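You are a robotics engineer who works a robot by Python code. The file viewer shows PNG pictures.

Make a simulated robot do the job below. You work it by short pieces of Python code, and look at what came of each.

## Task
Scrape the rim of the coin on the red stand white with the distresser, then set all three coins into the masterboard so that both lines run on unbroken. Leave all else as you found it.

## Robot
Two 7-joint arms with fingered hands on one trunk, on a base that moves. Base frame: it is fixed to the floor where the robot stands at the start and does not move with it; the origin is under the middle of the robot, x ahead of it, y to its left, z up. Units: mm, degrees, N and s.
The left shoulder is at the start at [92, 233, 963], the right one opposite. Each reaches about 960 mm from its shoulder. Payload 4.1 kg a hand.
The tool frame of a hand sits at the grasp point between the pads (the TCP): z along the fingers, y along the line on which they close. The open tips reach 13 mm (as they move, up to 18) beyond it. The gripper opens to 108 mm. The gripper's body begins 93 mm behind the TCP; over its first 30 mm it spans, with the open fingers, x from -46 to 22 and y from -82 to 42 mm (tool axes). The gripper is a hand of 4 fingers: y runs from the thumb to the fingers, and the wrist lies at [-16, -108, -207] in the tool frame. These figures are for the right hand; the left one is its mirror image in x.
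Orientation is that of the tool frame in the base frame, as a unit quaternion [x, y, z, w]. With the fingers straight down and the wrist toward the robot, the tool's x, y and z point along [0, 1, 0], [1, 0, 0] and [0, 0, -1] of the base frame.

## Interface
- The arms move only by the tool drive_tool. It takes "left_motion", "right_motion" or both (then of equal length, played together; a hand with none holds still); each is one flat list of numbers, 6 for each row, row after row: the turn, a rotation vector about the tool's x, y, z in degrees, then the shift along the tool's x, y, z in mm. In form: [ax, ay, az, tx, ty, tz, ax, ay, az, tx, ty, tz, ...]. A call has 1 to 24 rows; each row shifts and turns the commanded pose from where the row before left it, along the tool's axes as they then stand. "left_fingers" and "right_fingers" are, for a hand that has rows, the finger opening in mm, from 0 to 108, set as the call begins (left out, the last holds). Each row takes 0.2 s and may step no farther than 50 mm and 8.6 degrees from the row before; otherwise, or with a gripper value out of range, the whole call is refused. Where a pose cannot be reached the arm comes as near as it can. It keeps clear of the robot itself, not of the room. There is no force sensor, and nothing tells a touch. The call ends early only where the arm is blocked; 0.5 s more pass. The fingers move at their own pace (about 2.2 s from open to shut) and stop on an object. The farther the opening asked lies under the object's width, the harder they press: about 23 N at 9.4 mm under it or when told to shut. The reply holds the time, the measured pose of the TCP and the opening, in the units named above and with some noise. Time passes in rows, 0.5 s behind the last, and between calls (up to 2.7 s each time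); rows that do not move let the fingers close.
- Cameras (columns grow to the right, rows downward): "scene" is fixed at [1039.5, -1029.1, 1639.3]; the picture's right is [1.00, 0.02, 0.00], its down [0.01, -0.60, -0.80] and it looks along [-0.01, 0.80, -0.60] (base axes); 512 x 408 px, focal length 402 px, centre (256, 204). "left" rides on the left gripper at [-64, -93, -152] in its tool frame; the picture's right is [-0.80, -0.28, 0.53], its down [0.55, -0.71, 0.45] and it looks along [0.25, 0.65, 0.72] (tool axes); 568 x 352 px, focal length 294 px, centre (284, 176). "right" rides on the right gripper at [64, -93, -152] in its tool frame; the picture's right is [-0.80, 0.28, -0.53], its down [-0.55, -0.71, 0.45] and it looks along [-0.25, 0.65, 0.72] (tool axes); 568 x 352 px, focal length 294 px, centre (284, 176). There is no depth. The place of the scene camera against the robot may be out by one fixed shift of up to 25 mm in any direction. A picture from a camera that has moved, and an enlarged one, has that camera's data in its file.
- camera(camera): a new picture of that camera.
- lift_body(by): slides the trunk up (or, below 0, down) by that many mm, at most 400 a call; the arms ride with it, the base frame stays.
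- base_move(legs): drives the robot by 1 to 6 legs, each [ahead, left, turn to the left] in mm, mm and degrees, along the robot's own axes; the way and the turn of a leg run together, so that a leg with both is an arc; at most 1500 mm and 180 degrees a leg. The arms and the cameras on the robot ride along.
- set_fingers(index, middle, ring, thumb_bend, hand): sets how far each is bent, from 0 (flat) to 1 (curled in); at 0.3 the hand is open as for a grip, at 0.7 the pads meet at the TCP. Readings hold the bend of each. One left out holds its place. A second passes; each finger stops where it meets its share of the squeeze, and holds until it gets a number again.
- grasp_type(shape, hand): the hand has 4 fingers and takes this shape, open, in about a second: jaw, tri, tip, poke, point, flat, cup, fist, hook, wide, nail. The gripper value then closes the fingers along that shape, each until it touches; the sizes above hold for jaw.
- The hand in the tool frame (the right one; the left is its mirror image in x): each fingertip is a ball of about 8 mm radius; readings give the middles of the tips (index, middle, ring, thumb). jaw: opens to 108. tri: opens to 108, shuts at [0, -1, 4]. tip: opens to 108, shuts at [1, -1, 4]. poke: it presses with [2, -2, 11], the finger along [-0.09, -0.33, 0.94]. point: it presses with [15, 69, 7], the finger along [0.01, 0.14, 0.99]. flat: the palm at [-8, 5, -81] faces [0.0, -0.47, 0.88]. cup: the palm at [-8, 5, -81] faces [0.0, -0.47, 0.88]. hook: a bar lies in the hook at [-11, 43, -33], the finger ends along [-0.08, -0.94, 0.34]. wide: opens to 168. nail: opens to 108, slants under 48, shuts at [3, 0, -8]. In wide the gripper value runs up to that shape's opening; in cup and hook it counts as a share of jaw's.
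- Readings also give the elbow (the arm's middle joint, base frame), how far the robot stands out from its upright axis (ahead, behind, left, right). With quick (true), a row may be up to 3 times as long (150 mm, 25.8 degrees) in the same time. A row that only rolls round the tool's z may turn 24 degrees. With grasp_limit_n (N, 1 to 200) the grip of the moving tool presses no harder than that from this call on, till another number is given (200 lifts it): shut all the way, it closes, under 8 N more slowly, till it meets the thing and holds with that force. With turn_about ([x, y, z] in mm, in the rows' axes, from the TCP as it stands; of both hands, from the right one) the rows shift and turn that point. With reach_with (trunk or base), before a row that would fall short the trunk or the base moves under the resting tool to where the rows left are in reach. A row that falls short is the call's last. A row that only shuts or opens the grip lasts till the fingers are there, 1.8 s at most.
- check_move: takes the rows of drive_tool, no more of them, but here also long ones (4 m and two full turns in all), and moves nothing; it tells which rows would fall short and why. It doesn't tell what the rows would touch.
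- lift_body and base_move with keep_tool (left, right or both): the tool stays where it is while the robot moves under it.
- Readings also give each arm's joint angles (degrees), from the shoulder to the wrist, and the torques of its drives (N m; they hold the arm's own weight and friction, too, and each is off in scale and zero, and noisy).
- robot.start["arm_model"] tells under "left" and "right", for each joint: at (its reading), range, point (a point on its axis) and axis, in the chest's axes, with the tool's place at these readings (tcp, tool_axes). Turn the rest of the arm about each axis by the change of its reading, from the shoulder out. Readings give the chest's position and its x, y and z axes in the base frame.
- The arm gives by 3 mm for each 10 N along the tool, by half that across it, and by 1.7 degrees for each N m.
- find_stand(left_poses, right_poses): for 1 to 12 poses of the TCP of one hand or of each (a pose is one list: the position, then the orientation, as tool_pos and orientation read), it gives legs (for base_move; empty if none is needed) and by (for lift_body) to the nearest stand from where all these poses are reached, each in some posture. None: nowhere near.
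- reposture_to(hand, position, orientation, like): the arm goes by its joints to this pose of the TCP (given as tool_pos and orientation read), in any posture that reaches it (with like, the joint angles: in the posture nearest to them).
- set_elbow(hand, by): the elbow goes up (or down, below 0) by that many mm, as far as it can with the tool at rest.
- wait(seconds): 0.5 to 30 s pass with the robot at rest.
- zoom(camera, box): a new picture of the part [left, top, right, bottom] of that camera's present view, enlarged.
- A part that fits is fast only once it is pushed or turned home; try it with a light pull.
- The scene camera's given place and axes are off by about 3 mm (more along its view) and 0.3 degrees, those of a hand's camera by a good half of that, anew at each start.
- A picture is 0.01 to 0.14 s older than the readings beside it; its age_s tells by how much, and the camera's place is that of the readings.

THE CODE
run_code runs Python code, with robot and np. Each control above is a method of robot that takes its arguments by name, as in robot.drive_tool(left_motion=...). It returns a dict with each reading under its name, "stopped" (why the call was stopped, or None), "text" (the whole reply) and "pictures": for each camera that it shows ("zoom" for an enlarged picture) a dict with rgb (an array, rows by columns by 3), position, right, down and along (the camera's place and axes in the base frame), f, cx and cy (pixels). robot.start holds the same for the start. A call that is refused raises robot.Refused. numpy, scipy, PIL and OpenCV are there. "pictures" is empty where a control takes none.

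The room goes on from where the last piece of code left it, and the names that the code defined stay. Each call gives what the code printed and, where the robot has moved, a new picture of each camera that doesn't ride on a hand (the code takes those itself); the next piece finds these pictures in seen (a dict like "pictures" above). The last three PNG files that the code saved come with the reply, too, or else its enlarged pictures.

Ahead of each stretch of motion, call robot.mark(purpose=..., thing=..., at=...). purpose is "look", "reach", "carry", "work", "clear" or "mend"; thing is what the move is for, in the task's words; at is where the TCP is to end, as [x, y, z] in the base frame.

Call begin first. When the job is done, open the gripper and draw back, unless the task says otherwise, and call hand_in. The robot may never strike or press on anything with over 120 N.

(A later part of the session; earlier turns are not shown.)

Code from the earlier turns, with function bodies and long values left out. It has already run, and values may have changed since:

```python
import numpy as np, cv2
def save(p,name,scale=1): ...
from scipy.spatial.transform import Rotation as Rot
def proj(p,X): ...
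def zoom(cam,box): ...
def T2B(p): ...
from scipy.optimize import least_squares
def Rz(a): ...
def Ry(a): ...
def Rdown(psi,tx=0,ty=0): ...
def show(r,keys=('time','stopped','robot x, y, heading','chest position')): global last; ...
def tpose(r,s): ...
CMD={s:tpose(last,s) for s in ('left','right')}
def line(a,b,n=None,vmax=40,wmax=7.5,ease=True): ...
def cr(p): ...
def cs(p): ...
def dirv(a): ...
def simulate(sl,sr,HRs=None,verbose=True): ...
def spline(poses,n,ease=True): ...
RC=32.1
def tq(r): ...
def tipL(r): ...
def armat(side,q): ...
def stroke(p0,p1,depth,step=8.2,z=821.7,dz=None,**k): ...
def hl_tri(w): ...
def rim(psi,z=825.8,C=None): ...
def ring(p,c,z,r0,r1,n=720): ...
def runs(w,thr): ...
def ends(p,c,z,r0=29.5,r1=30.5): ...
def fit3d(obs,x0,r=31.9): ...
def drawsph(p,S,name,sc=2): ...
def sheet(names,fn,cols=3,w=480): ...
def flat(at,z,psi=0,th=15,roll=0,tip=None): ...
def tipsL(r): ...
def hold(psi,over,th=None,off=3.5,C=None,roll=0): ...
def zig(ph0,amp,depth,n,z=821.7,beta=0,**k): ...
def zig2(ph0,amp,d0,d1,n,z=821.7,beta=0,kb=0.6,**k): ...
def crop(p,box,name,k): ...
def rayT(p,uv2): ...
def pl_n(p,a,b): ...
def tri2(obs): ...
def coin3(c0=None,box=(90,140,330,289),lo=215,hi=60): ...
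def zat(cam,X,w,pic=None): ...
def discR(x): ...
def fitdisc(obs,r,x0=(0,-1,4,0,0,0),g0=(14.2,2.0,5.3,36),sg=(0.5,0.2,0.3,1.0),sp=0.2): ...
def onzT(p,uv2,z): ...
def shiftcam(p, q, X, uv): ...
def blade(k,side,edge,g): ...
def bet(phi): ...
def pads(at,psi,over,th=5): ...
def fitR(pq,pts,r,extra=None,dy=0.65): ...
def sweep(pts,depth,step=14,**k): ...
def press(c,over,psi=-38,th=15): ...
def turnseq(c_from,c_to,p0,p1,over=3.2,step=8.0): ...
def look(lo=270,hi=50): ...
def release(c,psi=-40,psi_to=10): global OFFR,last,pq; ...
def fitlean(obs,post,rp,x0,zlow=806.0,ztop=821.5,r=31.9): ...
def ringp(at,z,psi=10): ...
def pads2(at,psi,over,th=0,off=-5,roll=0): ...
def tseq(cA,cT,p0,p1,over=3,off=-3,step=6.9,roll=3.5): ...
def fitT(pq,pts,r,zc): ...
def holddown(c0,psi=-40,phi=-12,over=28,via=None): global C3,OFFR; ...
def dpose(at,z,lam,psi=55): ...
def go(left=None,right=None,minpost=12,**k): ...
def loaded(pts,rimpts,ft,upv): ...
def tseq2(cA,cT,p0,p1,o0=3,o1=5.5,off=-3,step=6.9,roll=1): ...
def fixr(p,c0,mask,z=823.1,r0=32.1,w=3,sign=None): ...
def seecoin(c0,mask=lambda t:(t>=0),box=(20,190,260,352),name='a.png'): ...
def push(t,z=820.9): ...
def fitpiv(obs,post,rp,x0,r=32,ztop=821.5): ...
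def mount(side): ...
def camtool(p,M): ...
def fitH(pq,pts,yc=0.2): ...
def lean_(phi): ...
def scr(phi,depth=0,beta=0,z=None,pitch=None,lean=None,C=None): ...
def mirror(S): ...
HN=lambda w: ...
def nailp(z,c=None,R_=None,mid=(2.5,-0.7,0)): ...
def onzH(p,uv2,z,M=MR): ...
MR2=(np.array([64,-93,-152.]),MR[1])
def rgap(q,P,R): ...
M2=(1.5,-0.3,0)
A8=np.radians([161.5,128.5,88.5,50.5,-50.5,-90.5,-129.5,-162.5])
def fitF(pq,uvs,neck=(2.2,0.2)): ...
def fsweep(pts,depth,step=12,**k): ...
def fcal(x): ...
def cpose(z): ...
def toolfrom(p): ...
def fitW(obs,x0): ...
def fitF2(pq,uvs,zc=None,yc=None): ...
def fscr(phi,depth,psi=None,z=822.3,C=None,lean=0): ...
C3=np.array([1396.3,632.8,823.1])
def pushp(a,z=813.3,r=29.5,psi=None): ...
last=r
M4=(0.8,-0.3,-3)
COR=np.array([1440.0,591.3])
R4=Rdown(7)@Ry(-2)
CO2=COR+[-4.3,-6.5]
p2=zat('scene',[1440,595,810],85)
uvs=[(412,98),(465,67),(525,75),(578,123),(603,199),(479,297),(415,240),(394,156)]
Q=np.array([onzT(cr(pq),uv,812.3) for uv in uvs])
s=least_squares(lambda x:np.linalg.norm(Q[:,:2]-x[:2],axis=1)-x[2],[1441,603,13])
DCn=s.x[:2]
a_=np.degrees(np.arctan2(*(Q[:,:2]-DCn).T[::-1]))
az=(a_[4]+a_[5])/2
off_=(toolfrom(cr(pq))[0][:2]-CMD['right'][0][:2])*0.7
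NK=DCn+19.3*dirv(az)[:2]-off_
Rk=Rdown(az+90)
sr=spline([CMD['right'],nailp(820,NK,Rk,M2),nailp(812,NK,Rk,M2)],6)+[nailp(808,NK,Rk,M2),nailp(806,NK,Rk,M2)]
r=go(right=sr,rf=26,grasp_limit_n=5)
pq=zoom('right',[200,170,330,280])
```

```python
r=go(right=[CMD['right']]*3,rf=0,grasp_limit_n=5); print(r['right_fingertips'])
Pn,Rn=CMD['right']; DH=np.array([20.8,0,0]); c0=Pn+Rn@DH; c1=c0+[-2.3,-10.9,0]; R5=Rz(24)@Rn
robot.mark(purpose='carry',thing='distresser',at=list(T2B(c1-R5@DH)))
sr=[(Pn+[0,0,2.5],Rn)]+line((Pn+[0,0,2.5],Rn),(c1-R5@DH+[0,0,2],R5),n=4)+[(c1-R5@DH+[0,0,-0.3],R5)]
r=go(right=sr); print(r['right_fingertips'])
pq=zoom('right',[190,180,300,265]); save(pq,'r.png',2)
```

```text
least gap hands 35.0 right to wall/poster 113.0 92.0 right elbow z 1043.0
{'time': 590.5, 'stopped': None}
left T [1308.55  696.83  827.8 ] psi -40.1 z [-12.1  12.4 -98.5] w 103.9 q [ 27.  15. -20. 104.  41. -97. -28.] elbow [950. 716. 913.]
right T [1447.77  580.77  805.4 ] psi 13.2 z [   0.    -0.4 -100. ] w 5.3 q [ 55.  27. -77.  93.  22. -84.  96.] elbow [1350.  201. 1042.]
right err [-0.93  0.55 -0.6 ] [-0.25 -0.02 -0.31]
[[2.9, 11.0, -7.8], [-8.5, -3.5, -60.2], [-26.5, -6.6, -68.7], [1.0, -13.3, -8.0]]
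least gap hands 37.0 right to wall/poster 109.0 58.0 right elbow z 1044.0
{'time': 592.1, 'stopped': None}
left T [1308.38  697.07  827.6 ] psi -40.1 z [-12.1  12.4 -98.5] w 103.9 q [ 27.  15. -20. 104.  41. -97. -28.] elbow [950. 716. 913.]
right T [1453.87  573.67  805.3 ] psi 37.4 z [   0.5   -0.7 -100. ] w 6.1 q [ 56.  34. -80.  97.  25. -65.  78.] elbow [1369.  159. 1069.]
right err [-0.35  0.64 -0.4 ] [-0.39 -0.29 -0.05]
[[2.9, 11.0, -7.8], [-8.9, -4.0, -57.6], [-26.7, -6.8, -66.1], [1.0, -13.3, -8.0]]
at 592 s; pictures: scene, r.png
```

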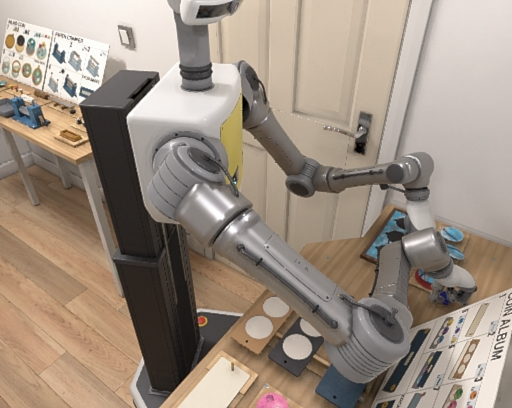

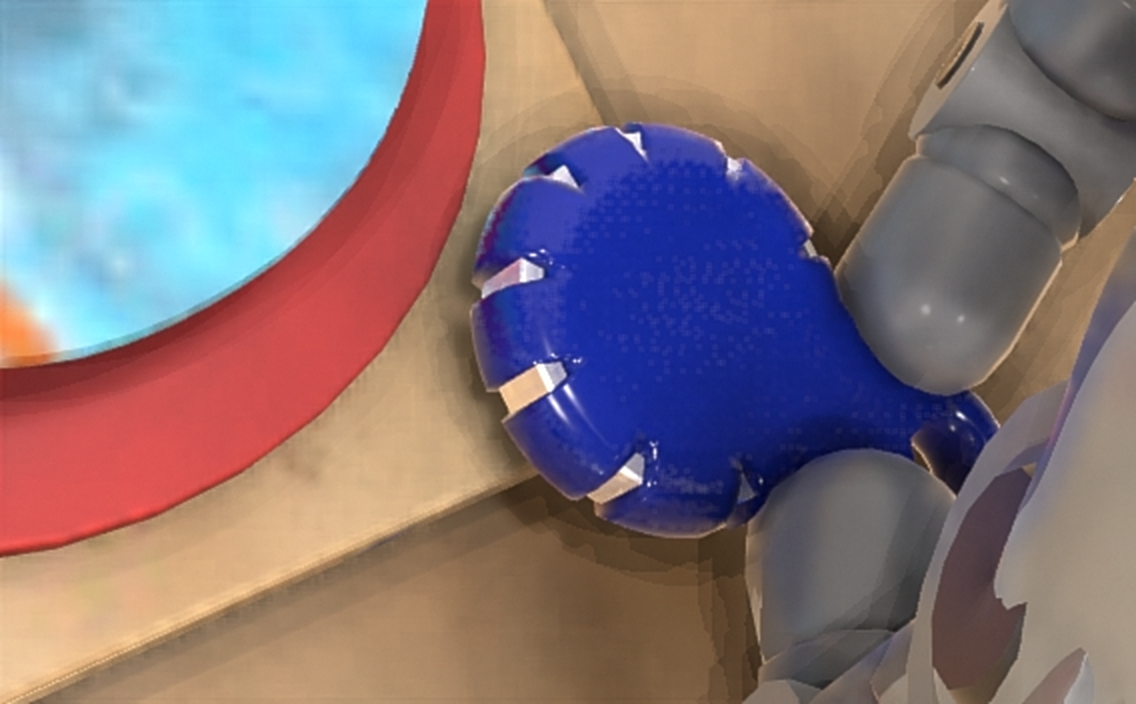

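```python
import inspect
ps=robot.camera(camera='scene')['pictures']['scene']
pr=robot.camera(camera='right')['pictures']['right']
pl=robot.camera(camera='left')['pictures']['left']
save(pr,'a.png',2); save(pl,'b.png',2)
pz=zat('scene',np.array([1420,640,815.]),90); 
print(type(pz), pz.keys() if isinstance(pz,dict) else None)
save(pz,'c.png',2)
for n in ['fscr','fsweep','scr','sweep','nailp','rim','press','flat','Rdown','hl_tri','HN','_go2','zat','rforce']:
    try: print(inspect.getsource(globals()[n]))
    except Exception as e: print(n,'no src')
```

```text
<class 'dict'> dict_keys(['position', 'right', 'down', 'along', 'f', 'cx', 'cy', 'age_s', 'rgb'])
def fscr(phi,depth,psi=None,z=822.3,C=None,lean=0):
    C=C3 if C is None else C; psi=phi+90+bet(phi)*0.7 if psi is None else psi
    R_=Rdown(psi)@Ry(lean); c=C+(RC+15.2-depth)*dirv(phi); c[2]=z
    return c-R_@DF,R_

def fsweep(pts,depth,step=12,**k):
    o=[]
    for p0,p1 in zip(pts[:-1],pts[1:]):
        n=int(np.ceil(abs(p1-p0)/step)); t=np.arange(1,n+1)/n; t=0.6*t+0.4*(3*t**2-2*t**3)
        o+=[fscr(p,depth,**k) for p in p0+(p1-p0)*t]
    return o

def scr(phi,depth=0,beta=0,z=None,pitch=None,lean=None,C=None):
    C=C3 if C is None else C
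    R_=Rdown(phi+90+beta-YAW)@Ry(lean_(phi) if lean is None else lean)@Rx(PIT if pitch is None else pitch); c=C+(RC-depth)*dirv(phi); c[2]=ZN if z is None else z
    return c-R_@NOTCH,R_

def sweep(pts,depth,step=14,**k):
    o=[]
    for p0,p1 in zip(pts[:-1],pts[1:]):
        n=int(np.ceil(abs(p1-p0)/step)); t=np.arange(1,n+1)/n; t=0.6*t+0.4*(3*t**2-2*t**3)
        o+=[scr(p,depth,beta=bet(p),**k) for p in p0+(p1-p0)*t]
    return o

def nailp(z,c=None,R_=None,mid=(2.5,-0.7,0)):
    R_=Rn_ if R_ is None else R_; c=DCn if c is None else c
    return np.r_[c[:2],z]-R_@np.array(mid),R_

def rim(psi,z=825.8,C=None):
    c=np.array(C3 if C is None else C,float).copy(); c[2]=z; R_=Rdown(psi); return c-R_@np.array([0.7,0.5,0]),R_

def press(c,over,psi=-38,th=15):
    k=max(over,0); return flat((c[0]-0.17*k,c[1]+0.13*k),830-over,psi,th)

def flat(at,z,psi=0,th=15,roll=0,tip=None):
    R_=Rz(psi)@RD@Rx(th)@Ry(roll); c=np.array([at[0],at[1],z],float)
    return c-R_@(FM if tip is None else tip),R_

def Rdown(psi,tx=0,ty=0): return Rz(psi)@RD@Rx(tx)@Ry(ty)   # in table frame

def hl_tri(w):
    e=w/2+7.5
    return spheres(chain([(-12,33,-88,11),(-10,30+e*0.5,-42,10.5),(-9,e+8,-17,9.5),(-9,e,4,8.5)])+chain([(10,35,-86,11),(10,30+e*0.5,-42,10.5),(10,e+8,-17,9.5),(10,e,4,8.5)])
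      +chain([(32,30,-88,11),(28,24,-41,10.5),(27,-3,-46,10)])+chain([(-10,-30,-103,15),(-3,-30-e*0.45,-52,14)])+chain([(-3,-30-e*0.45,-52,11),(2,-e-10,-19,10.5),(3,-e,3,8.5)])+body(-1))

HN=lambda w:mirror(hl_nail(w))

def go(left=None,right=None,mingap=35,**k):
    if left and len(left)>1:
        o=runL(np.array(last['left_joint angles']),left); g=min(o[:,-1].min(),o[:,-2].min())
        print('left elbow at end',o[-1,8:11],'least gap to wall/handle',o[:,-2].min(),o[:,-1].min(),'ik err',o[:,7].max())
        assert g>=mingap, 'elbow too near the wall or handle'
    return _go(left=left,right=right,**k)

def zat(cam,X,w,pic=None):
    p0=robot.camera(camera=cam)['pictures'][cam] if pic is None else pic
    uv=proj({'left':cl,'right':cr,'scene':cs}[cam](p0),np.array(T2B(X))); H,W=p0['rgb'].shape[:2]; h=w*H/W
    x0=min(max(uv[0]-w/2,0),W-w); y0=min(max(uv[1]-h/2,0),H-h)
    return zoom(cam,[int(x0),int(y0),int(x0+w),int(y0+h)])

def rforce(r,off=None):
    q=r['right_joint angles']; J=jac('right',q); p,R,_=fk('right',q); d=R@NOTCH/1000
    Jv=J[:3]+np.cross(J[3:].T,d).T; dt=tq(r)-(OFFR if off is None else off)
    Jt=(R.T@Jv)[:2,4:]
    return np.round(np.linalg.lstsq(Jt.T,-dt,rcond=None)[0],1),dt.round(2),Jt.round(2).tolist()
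at 592 s; pictures: a.png, b.png, c.png
```

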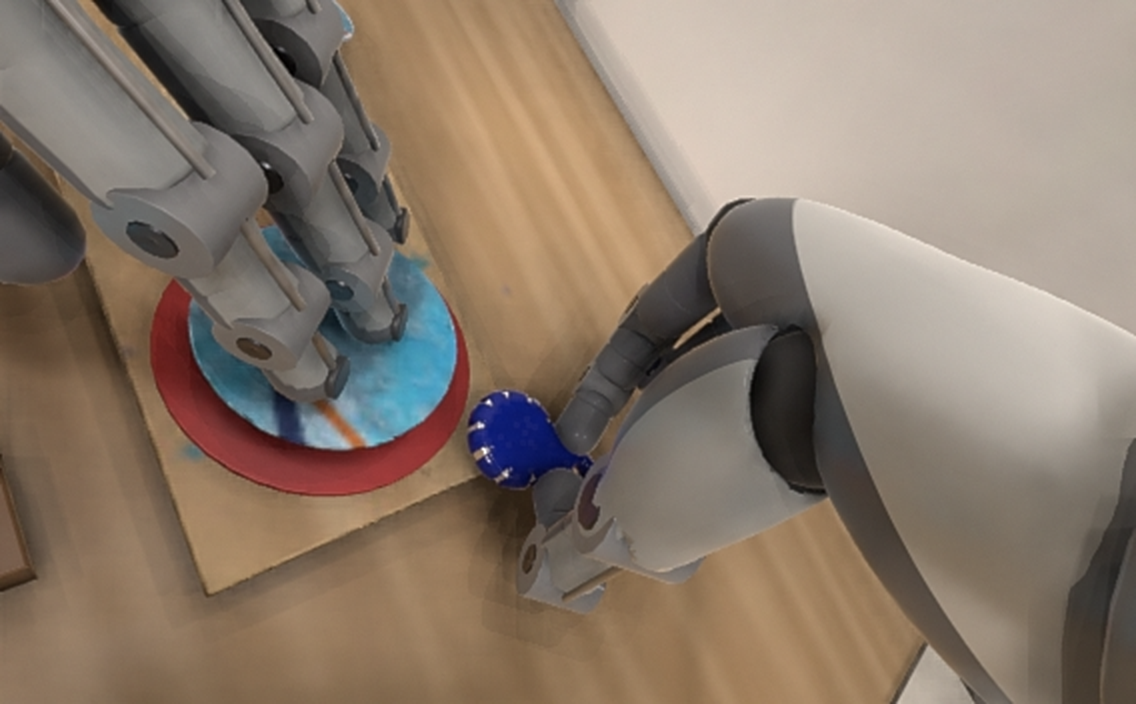

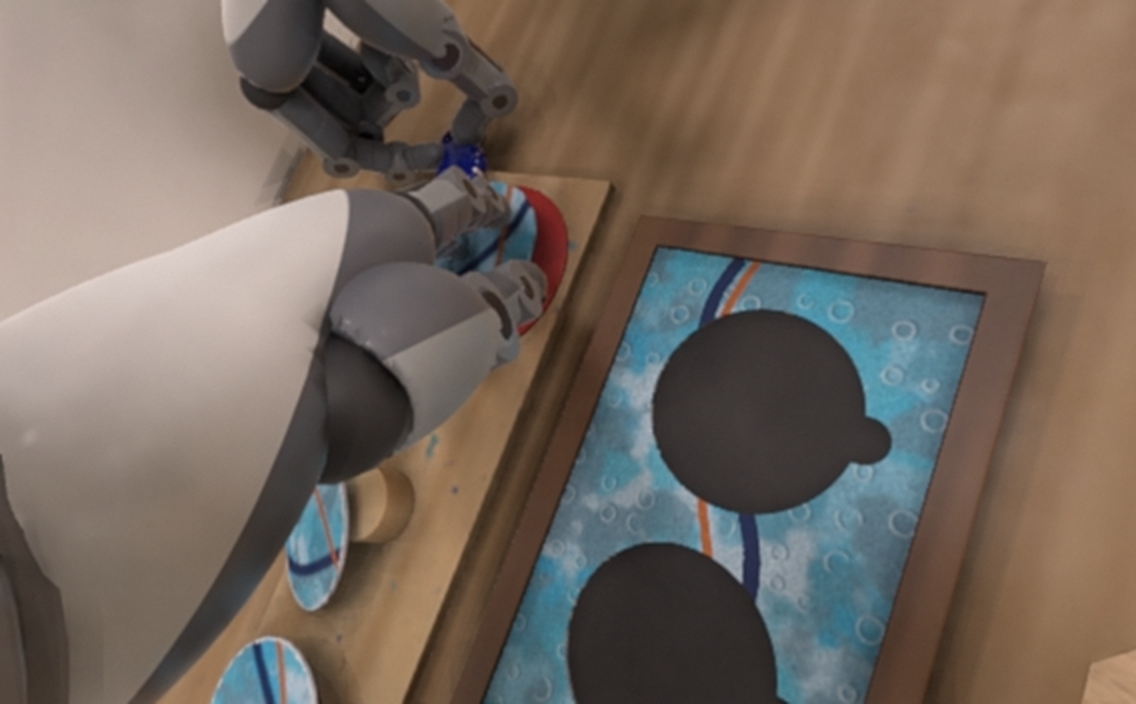

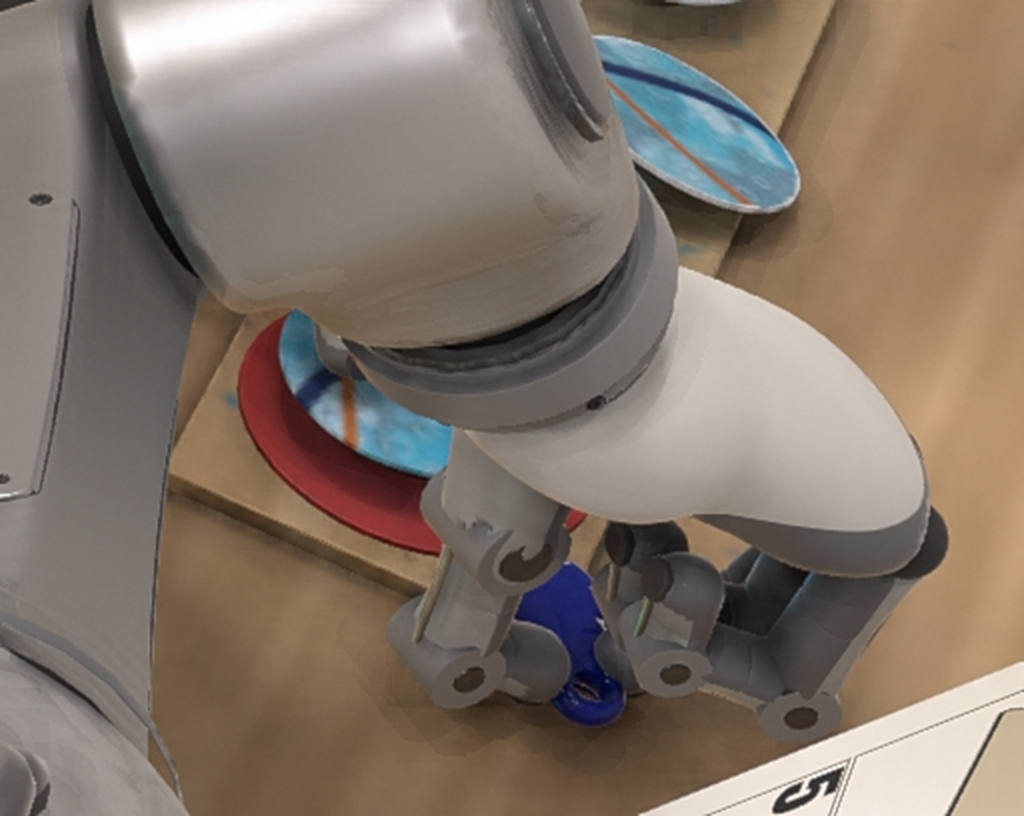

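```python
p1=zat('scene',np.array([1396.6,620,822.]),40); save(p1,'a.png',2)
p2=zat('scene',np.array([1425,757,820.]),40); save(p2,'b.png',2)
p3=zoom('right',[85,110,250,255]); save(p3,'c.png',2)
```

```text
at 592 s; pictures: a.png, b.png, c.png
```

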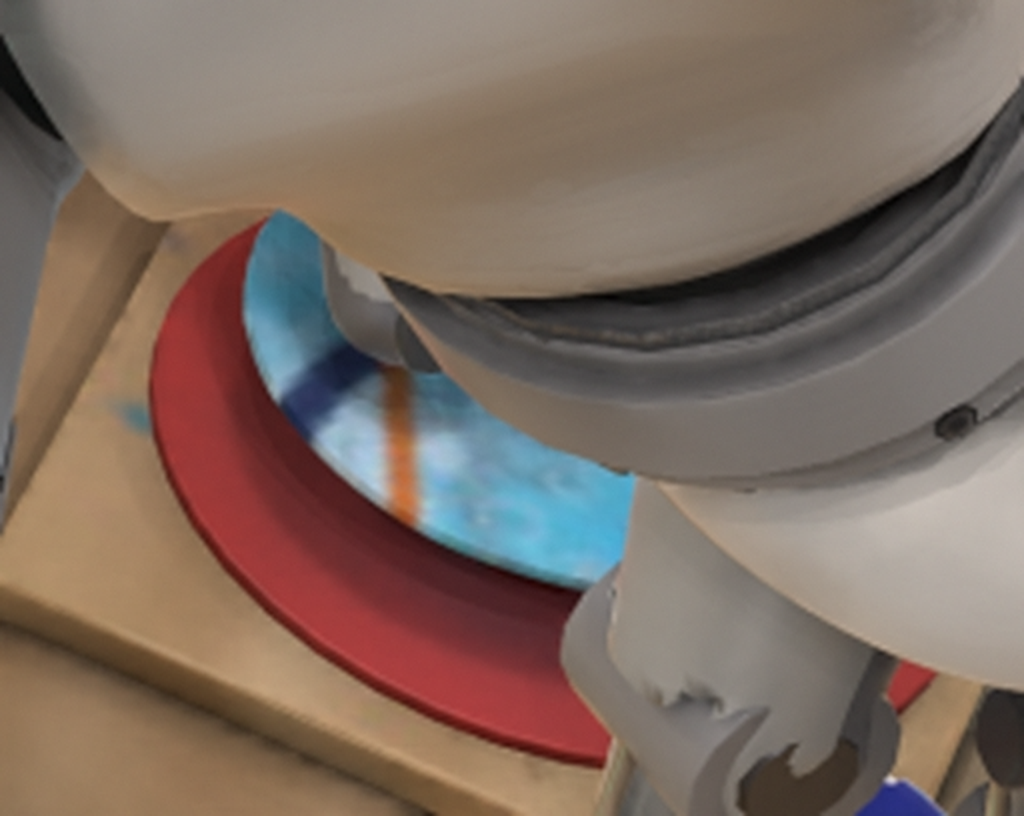

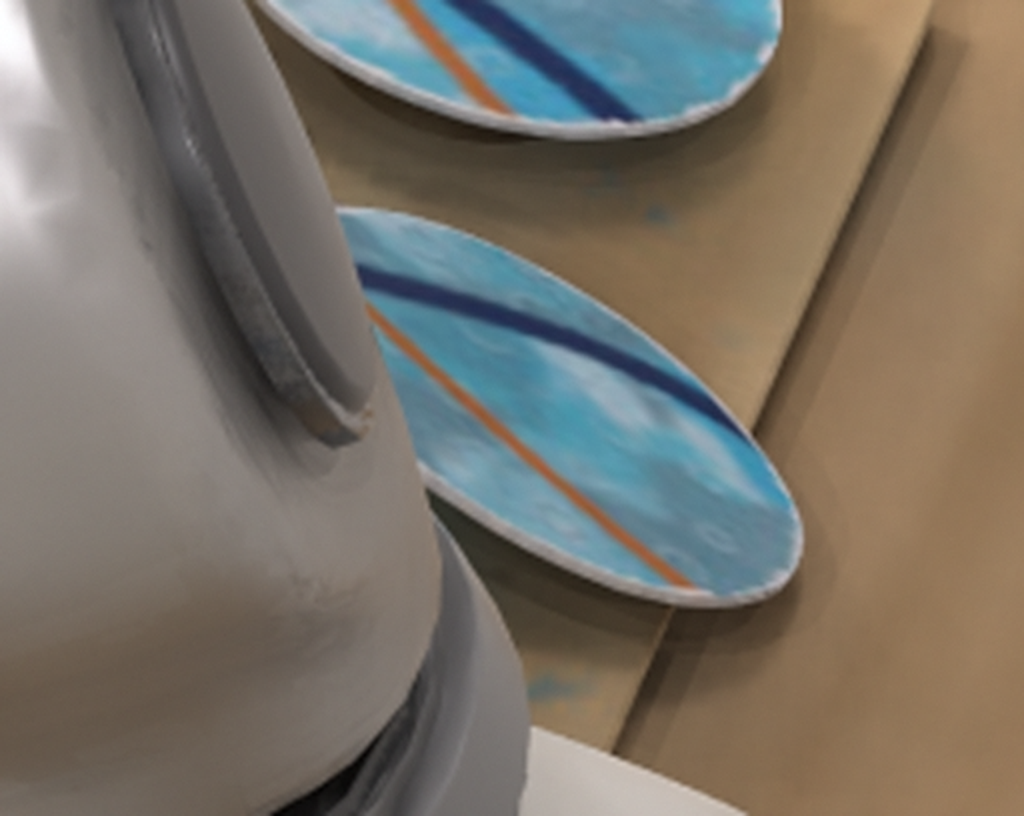

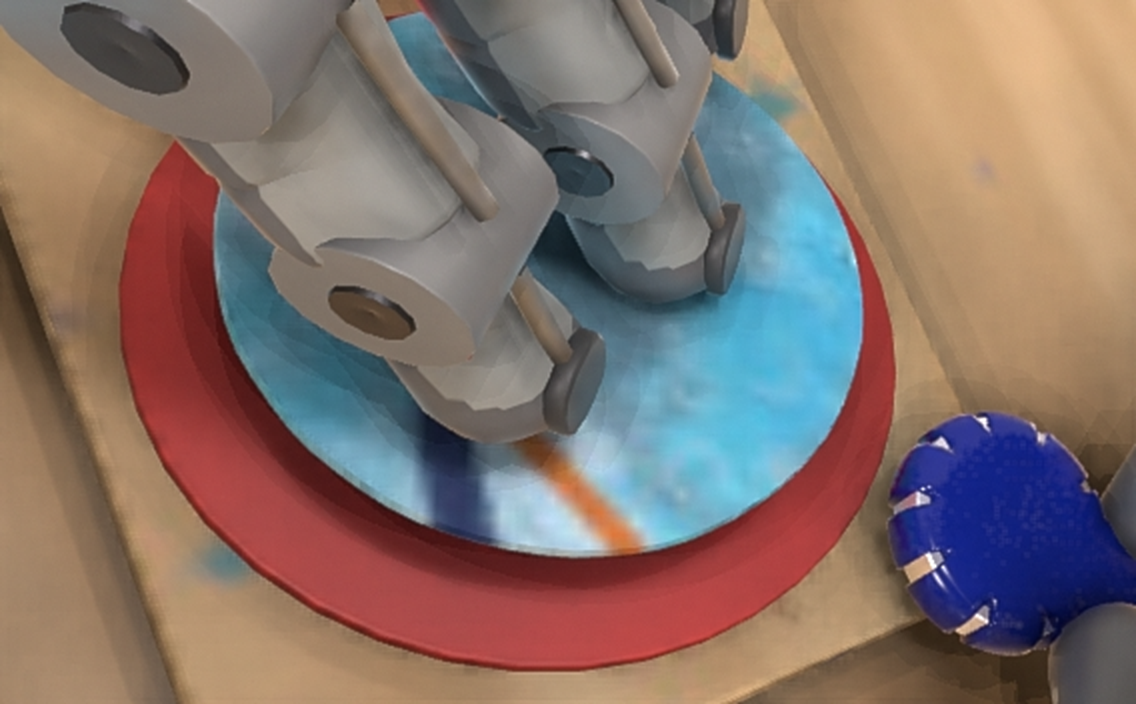

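```python
uv=[(564,175),(634,140),(734,165),(809,247),(745,490),(634,466),(553,375),(531,270)]
x=fitF(pq,uv); P,R=tpose(last,'right'); print('centre T',P+R@x[:3])
pc=cr(pq)
E=[onzT(pc,e,806) for e in [(543,2),(606,122),(2,703),(535,472)]]; print(np.round(E,1))
Bp=np.array([onzT(pc,e,812.4) for e in uv]); print(Bp.round(1))
from scipy.optimize import least_squares
s=least_squares(lambda c:np.linalg.norm(Bp[:,:2]-c[:2],axis=1)-c[2],[1440,591,13]); print(s.x.round(1),s.fun.round(1))
pq2=zoom('right',[190,180,300,265]); save(pq2,'a.png',2)
print(last['right_fingertips'], last['right_gripper_width'])
```

```text
centre [19.4 -1.4 -5.5] rot [ 1.2  6.7 -5.2] neck [ 0.3  0.3 -3.2] res 1.8
centre T [1440.95  588.22  810.64]
[[1444.9  618.4  806. ]
 [1445.2  607.7  806. ]
 [1387.5  586.2  806. ]
 [1426.5  585.6  806. ]]
[[1435.3  603.6  812.4]
 [1442.2  604.3  812.4]
 [1449.4  599.9  812.4]
 [1452.3  591.9  812.4]
 [1437.3  577.8  812.4]
 [1430.   582.6  812.4]
 [1427.3  590.6  812.4]
 [1429.4  598.   812.4]]
[1439.9  591.    13. ] [ 0.3  0.4  0.  -0.6  0.5  0.  -0.4 -0.4]
[[2.9, 11.0, -7.8], [-8.9, -4.0, -57.6], [-26.7, -6.8, -66.1], [1.0, -13.3, -8.0]] 6.1
at 592 s; pictures: a.png
```

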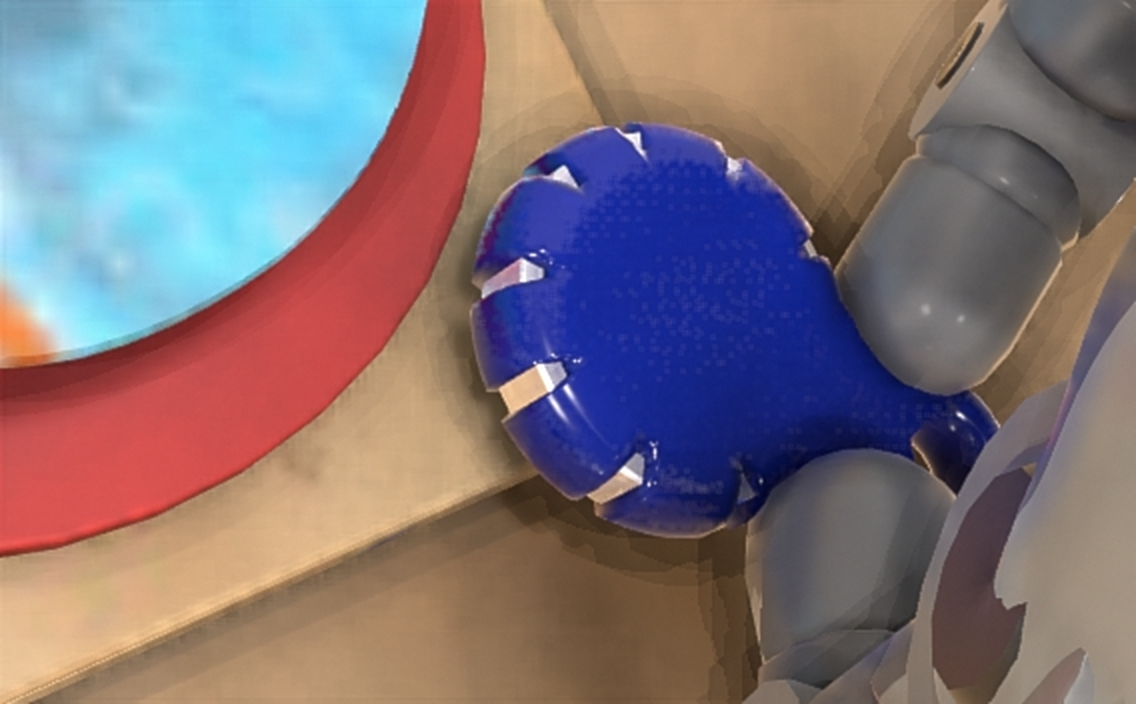

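```python
DC=np.array([1439.9,591.0,809.5])
P0,R0=CMD['right']; print(P0)
Rg=Rdown(29)
def trip(z,c=None,R_=None,mid=(2.5,0,0)):
    R_=Rg if R_ is None else R_; c=DC if c is None else c
    return np.r_[c[:2],z]-R_@np.array(mid),R_
HR20=HN(36)
up=(P0+np.array([0,0,12.]),R0); top=trip(832); top=(top[0]+np.array([5,-7,0]),top[1])
robot.mark(purpose='clear',thing='distresser',at=list(T2B(top[0])))
r=go(right=[(P0,R0)],rf=34,grasp_limit_n=5)
print(r['right_fingertips'])
pq=zoom('right',[190,180,300,265]); save(pq,'a.png',2)
T108=mirror(hl_tri(108))
simulate([CMD['left']],[top,trip(813)],T108)
simulate([CMD['left']],[top,trip(813)],mirror(hl_tri(40)))
```

```text
[1454.21  573.04  805.7 ]
{'time': 593.5, 'stopped': None}
left T [1308.44  696.99  827.7 ] psi -40.1 z [-12.1  12.4 -98.5] w 103.9 q [ 27.  15. -20. 104.  41. -97. -28.] elbow [950. 716. 913.]
right T [1453.78  573.62  805.1 ] psi 37.4 z [   0.5   -0.9 -100. ] w 33.7 q [ 56.  34. -80.  97.  25. -65.  78.] elbow [1369.  159. 1069.]
right err [-0.43  0.58 -0.6 ] [-0.51 -0.27 -0.05]
[[1.2, 23.7, -7.8], [-8.6, -3.9, -51.9], [-27.2, -7.6, -61.6], [-1.4, -24.9, -9.3]]
hands, Lwall, Lposter, Rwall, Rposter, eL, eR, Lelbow v,z, Relbow z, q6L, q6R
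[[  57  110  178   96   85    0    0  720  918 1070  -99  -74]
 [  47  110  178  101   88    0    0  720  918 1060  -99  -73]]
hands, Lwall, Lposter, Rwall, Rposter, eL, eR, Lelbow v,z, Relbow z, q6L, q6R
[[  54  110  178  118   85    0    0  720  918 1070  -99  -74]
 [  43  110  178  123   88    0    0  720  918 1060  -99  -73]]
at 594 s; pictures: scene, a.png
```

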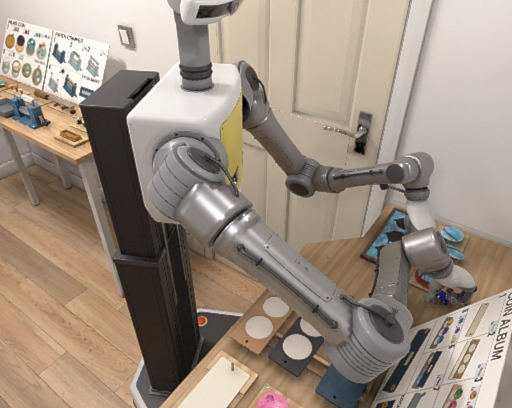

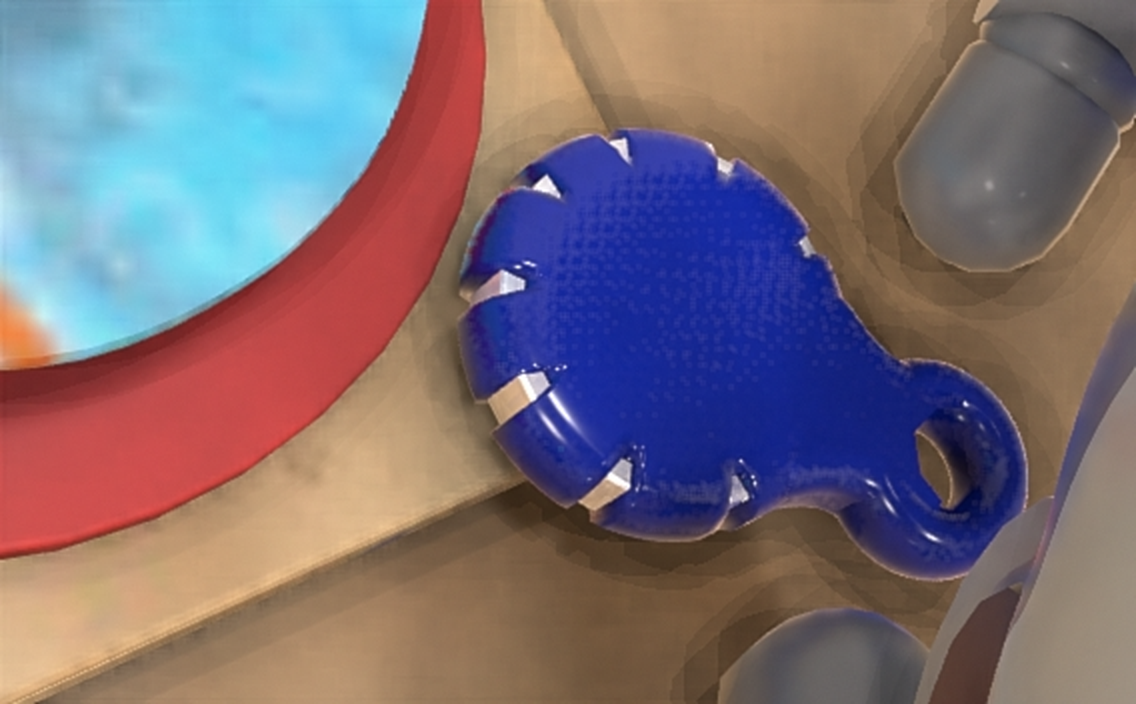

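```python
uv=[(545,186),(620,148),(724,167),(805,247),(739,490),(622,472),(538,384),(512,281)]
pc=cr(pq); Bp=np.array([onzT(pc,e,812.4) for e in uv])
s=least_squares(lambda c:np.linalg.norm(Bp[:,:2]-c[:2],axis=1)-c[2],[1440,591,13]); print(s.x.round(1),s.fun.round(1))
ey=onzT(pc,(942,455),811.5); print(ey, np.degrees(np.arctan2(*(ey[:2]-s.x[:2])[::-1])))
DC=np.r_[s.x[:2],809.5]
top=trip(832); top=(top[0]+np.array([4,-5,0]),top[1])
robot.mark(purpose='reach',thing='distresser',at=list(T2B(trip(813)[0])))
r=go(right=spline([CMD['right'],(P0+np.array([-0.5,0.5,18]),R0),top],4))
r=robot.grasp_type(shape='tri',hand='right'); show(r); print(r['right_fingertips'])
```

```text
[1438.8  591.1   13.1] [ 0.2 -0.  -0.  -0.1  0.1 -0.  -0.2 -0. ]
[1455.18  573.62  811.5 ] -46.85146821643138
least gap hands 50.0 right to wall/poster 109.0 62.0 right elbow z 1070.0
{'time': 594.8, 'stopped': None}
left T [1308.8  697.   827.5] psi -40.1 z [-12.2  12.6 -98.4] w 103.9 q [ 27.  15. -20. 104.  41. -97. -28.] elbow [950. 716. 913.]
right T [1443.42  584.81  832.2 ] psi 28.7 z [   0.2   -0.  -100. ] w 34.0 q [ 58.  32. -78.  99.  25. -74.  86.] elbow [1370.  180. 1073.]
right err [-0.61  0.93  0.2 ] [-0.03 -0.11 -0.34]
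{'time': 595.7, 'stopped': None, 'robot x, y, heading': [869.5, -219.1, -7.3], 'chest position': [870.1, -219.5, 1231.9]}
left T [1308.41  697.21  827.6 ] psi -40.1 z [-12.1  12.4 -98.5] w 103.9 q [ 27.  15. -20. 104.  41. -97. -28.] elbow [950. 716. 913.]
right T [1443.39  584.67  832.  ] psi 28.8 z [   0.4   -0.1 -100. ] w 103.4 q [ 58.  32. -78.  99.  25. -74.  86.] elbow [1370.  180. 1073.]
[[8.8, 59.7, 4.2], [-10.2, 58.2, 4.0], [-27.5, -8.3, -59.8], [-6.5, -59.2, 1.7]]
at 596 s; pictures: scene
```

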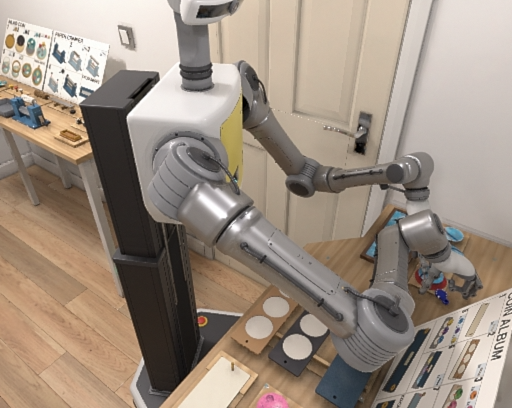

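```python
HR20=mirror(hl_tri(44))
Rg=Rdown(28)
g=trip(821); g=(g[0]+np.array([0.5,-0.8,0]),g[1])
r=go(right=line(CMD['right'],g,n=6),rf=40,grasp_limit_n=200)
print(r['right_fingertips'],r['right_gripper_width'])
P,R=tpose(r,'right'); tp=P+np.array(r['right_fingertips'])@R.T; print(tp.round(1), (tp[:,:2]-DC[:2]).round(1))
pq=zoom('right',[190,130,390,280]); save(pq,'a.png',2)
```

```text
least gap hands 43.0 right to wall/poster 120.0 89.0 right elbow z 1064.0
{'time': 597.4, 'stopped': None}
left T [1308.72  696.94  827.8 ] psi -40.1 z [-12.1  12.4 -98.5] w 103.9 q [ 27.  15. -20. 104.  41. -97. -28.] elbow [950. 716. 913.]
right T [1440.72  588.91  821.7 ] psi 27.7 z [  -0.    -0.2 -100. ] w 41.5 q [ 57.  30. -78.  98.  24. -75.  87.] elbow [1364.  187. 1065.]
right err [0.24 0.84 0.7 ] [-0.11  0.03 -0.31]
[[8.2, 28.4, 4.4], [-9.0, 27.6, 4.3], [-27.5, -8.3, -59.8], [-2.2, -29.3, 3.0]] 41.5
[[1462.1  609.4  817.3]
 [1469.3  593.8  817.4]
 [1446.2  560.8  881.6]
 [1415.8  573.3  818.7]] [[ 23.2  18.3]
 [ 30.5   2.7]
 [  7.4 -30.3]
 [-23.  -17.7]]
at 597 s; pictures: scene, a.png
```

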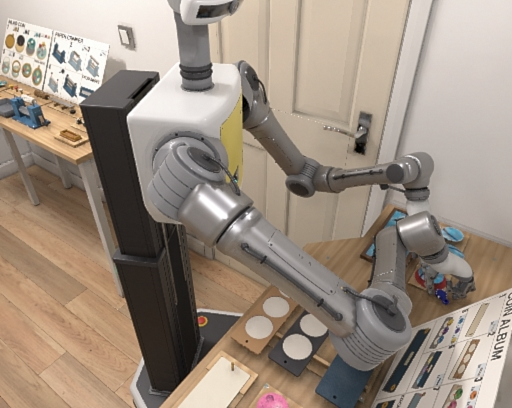

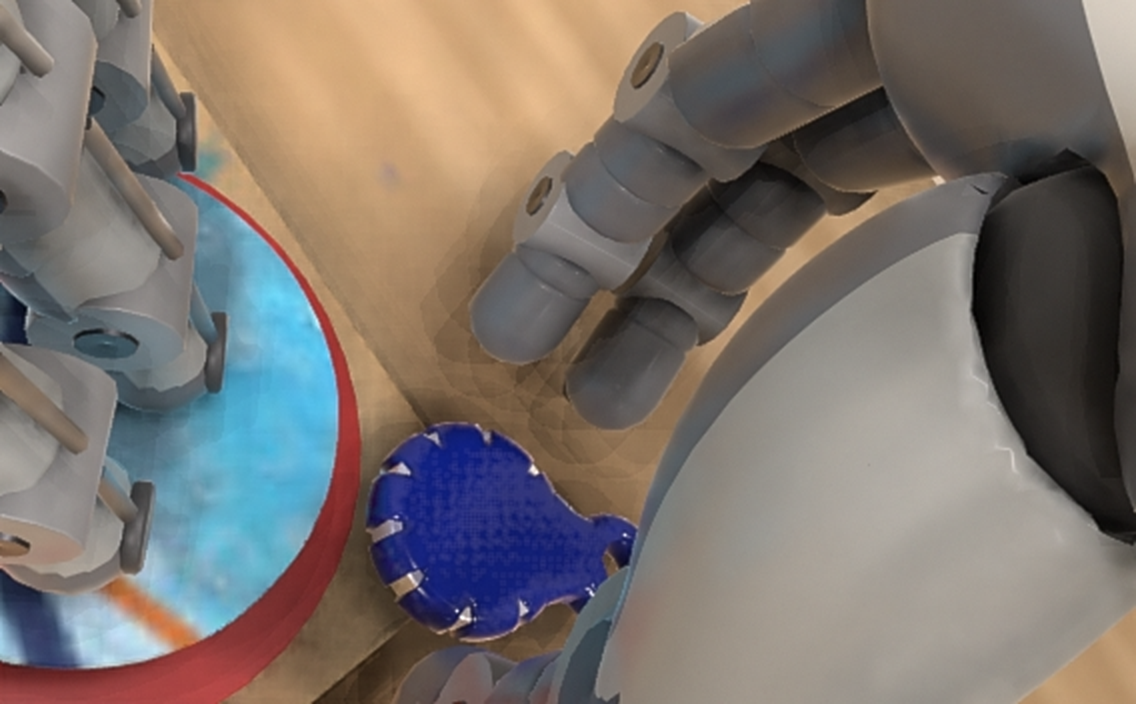

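```python
Rg=Rdown(32.3)
g=trip(813.0,mid=(1.0,-0.3,0)); g=(g[0]+np.array([0.2,-0.8,0]),g[1])
r=go(right=line(CMD['right'],g,n=3))
P,R=tpose(r,'right'); tp=P+np.array(r['right_fingertips'])@R.T; print(tp.round(1), (tp[:,:2]-DC[:2]).round(1))
r=go(right=[g],rf=0,grasp_limit_n=8)
print(r['right_fingertips'],r['right_gripper_width'],r['right_bend'])
P,R=tpose(r,'right'); tp=P+np.array(r['right_fingertips'])@R.T; print(tp.round(1), (tp[:,:2]-DC[:2]).round(1))
pq=zoom('right',[230,180,340,265]); save(pq,'a.png',2)
pz=zat('scene',DC,45); save(pz,'b.png',2)
```

```text
least gap hands 43.0 right to wall/poster 123.0 86.0 right elbow z 1064.0
{'time': 598.5, 'stopped': None}
left T [1308.64  696.88  827.7 ] psi -40.1 z [-12.1  12.4 -98.5] w 103.9 q [ 27.  15. -20. 104.  41. -97. -28.] elbow [950. 716. 913.]
right T [1439.92  590.78  813.4 ] psi 32.0 z [   0.4   -0.3 -100. ] w 39.5 q [ 57.  31. -79.  97.  24. -71.  84.] elbow [1366.  182. 1066.]
right err [0.12 1.2  0.4 ] [-0.16 -0.2  -0.31]
[[1459.7  612.8  809. ]
 [1468.7  597.7  810.1]
 [1447.6  564.2  872. ]
 [1417.6  573.7  809.9]] [[ 20.9  21.7]
 [ 29.9   6.6]
 [  8.8 -26.9]
 [-21.2 -17.4]]
{'time': 600.0, 'stopped': None}
left T [1308.52  697.05  827.6 ] psi -40.1 z [-12.1  12.4 -98.5] w 103.9 q [ 27.  15. -20. 104.  41. -97. -28.] elbow [950. 716. 913.]
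right T [1439.98  590.7   813.4 ] psi 32.0 z [   0.4   -0.3 -100. ] w 26.9 q [ 57.  31. -79.  97.  24. -71.  84.] elbow [1366.  182. 1066.]
right err [0.18 1.11 0.4 ] [-0.16 -0.2  -0.31]
[[9.4, 21.0, 4.1], [-9.2, 20.8, 3.9], [-26.9, -7.3, -64.8], [-0.8, -19.4, 2.9]] 26.9 [0.61, 0.61, 0.98, 0.61]
[[1452.8  609.8  809.3]
 [1462.5  593.9  809.6]
 [1447.8  564.2  878.3]
 [1424.   579.7  810.5]] [[ 14.   18.7]
 [ 23.7   2.8]
 [  9.  -26.9]
 [-14.9 -11.3]]
at 600 s; pictures: scene, a.png, b.png
```

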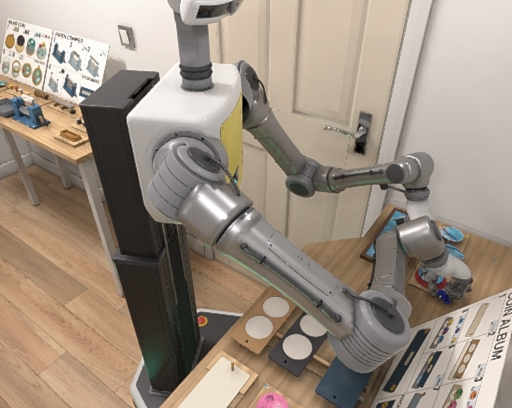

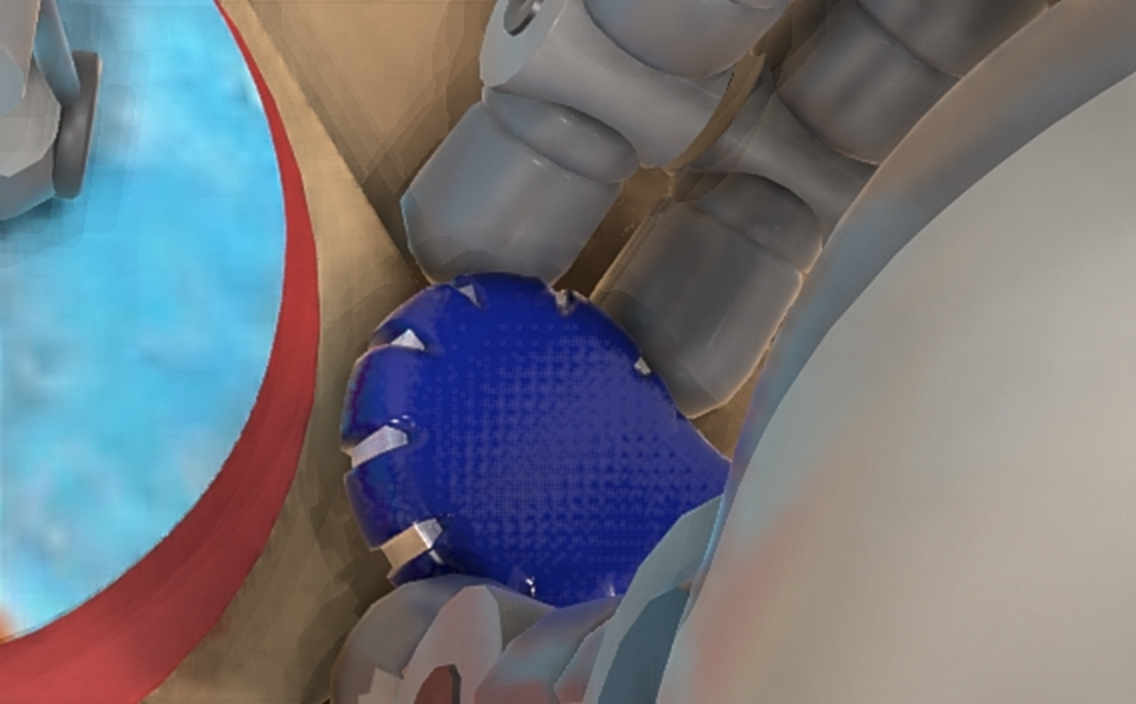

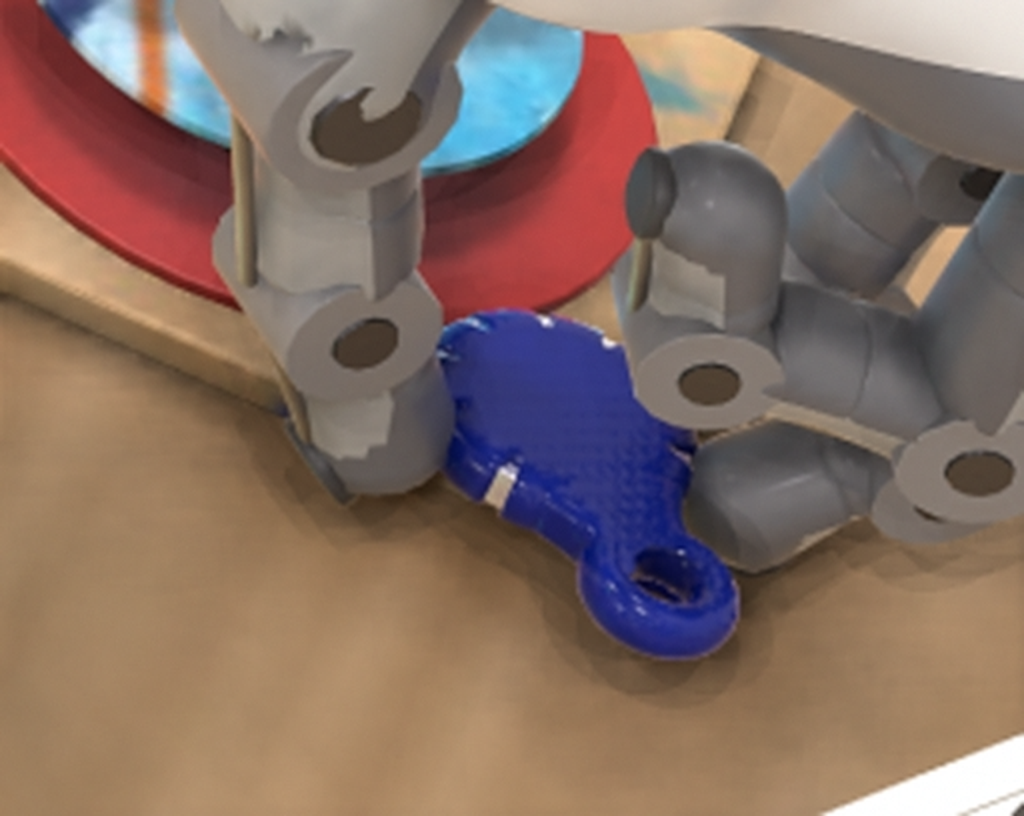

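```python
uv=[(410,340),(467,292),(565,299),(644,367),None,(531,586),(428,535),(395,437)]
def fitF3(pq,uvs,x0=(0,1,3.5,0,0,10.),prior=None):
    p=camtool(pq,MR2); ok=[i for i,u in enumerate(uvs) if u is not None]
    def ps(x):
        R_=Rot.from_rotvec(np.radians(x[3:])).as_matrix()
        return x[:3]+np.c_[-13.1*np.cos(A8),13.1*np.sin(A8),np.full(8,-2.9)]@R_.T
    def f(x):
        X=ps(x); d=np.linalg.norm(X[0]-p['position'])
        pr_=[] if prior is None else [(x[0]-prior[0])/0.6,(x[1]-prior[1])/0.6]
        return np.r_[((proj(p,X[ok])*2-np.array([uvs[i] for i in ok]))/2*d/p['f']).ravel()/0.15,pr_,x[3]/10,x[4]/10]
    s=least_squares(f,x0); print('centre',s.x[:3].round(1),'rot',s.x[3:].round(1),'res',np.abs(s.fun).max().round(1)); return s.x
x=fitF3(pq,uv); x=fitF3(pq,uv,prior=(0.1,1.8))
pc=cr(pq); ok=[u for u in uv if u]; Bp=np.array([onzT(pc,e,812.4) for e in ok])
s=least_squares(lambda c:np.linalg.norm(Bp[:,:2]-c[:2],axis=1)-c[2],[1440,591,13]); print(s.x.round(1),s.fun.round(1))
P,R=tpose(last,'right'); print('in hand',R.T@(np.r_[s.x[:2],809.5]-P))
c3=seecoin(np.array([1396.6,632.4]),mask=lambda a:(a>-100)&(a<40)|(a>260),box=(20,140,260,289)) if False else None
```

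```text
centre [-2.5  3.5  3.9] rot [  4.3  -4.7 -10.7] res 5.0
centre [-1.4  1.8  1.4] rot [  5.4  -4.3 -10.5] res 5.9
[1441.   592.6   12.6] [-0.1 -0.3 -0.2  0.4 -0.7  0.7 -0. ]
in hand [1.1  1.89 3.9 ]
at 600 s; pictures: none, as the robot has not moved
```

```python
c,p=coin3(C3,lo=235,hi=45); print(c); C3=np.r_[c[:2],823.1]
DF=np.array([0.8,1.8,3.7])
def fscr(phi,depth,gam=-14,z=822.3,C=None,lean=0):
    C=C3 if C is None else C
    R_=Rdown(phi+90+gam)@Ry(lean); c=C+(RC+15.2-depth)*dirv(phi); c[2]=z
    return c-R_@DF,R_
HR20=mirror(hl_tri(28))
o=simulate([tpose(last,'left')],[fscr(p_,2) for p_ in range(-110,41,10)],HR20)
P0,R0=CMD['right']
g=fscr(-44,-4)
robot.mark(purpose='reach',thing='rim of the coin on the red stand',at=list(T2B(g[0])))
r=go(right=spline([CMD['right'],(P0+np.array([0,0,9.]),R0),g],4))
print(r['right_fingertips'],r['right_gripper_width']); OFFR=tq(r)
pq=zoom('right',[230,180,340,265]); save(pq,'a.png',2)
pz=zat('scene',np.array([1425,605,822.]),45); save(pz,'b.png',2)
pz=zat('left',np.array([1425,605,822.]),95); save(pz,'c.png',2)
```

```text
coin [1396.54  631.34   31.76] 0.04 {'orange': [(152.3, 6.5), (255.8, 6.0)], 'blue': [(228.5, 8.5)]}
[1396.54  631.34   31.76]
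hands, Lwall, Lposter, Rwall, Rposter, eL, eR, Lelbow v,z, Relbow z, q6L, q6R
[[ -25  104  176  189  114    0    0  719  914 1058  -98 -115]
 [ -20  104  176  179  110    0    0  719  914 1068  -98 -110]
 [  -9  104  176  171  106    0    0  719  914 1078  -98 -103]
 [   5  104  176  163  104    0    0  719  914 1089  -98  -97]
 [  17  104  176  155  106    0    0  719  914 1100  -98  -89]
 [  20  104  176  148  107    0    0  719  914 1110  -98  -81]
 [  21  104  176  142  108    0    0  719  914 1120  -98  -72]
 [  21  104  176  133  100    0    0  719  914 1130  -98  -63]
 [  21  104  176  127   92    0    0  719  914 1141  -98  -54]
 [  18  104  176  123   79    0    0  719  914 1153  -98  -45]
 [  14  104  176  121   66    0    0  719  914 1169  -98  -35]
 [   9  104  176  121   56    0    0  719  914 1193  -98  -25]
 [   6  104  176  106   51    0    0  719  914 1234  -98  -11]
 [   4  104  176   88   42    0    0  719  914 1205  -98  -22]
 [   4  104  176   74   36    0    0  719  914 1176  -98  -33]
 [   4  104  176   61   36    0    0  719  914 1158  -98  -44]]
least gap hands 33.0 right to wall/poster 125.0 87.0 right elbow z 1065.0
{'time': 601.3, 'stopped': None}
left T [1308.24  697.46  827.3 ] psi -40.0 z [-12.4  12.4 -98.4] w 103.9 q [ 27.  15. -20. 104.  41. -97. -28.] elbow [950. 716. 913.]
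right T [1432.26  594.86  826.5 ] psi 32.0 z [   0.4   -0.3 -100. ] w 26.4 q [ 57.  31. -79.  98.  24. -73.  84.] elbow [1363.  185. 1071.]
right err [-0.07  0.79  0.5 ] [-0.16 -0.2  -0.01]
[[9.5, 20.7, 3.8], [-9.2, 20.8, 3.9], [-27.5, -5.5, -69.9], [-0.8, -19.4, 2.9]] 26.4
at 601 s; pictures: scene, a.png, b.png, c.png
```

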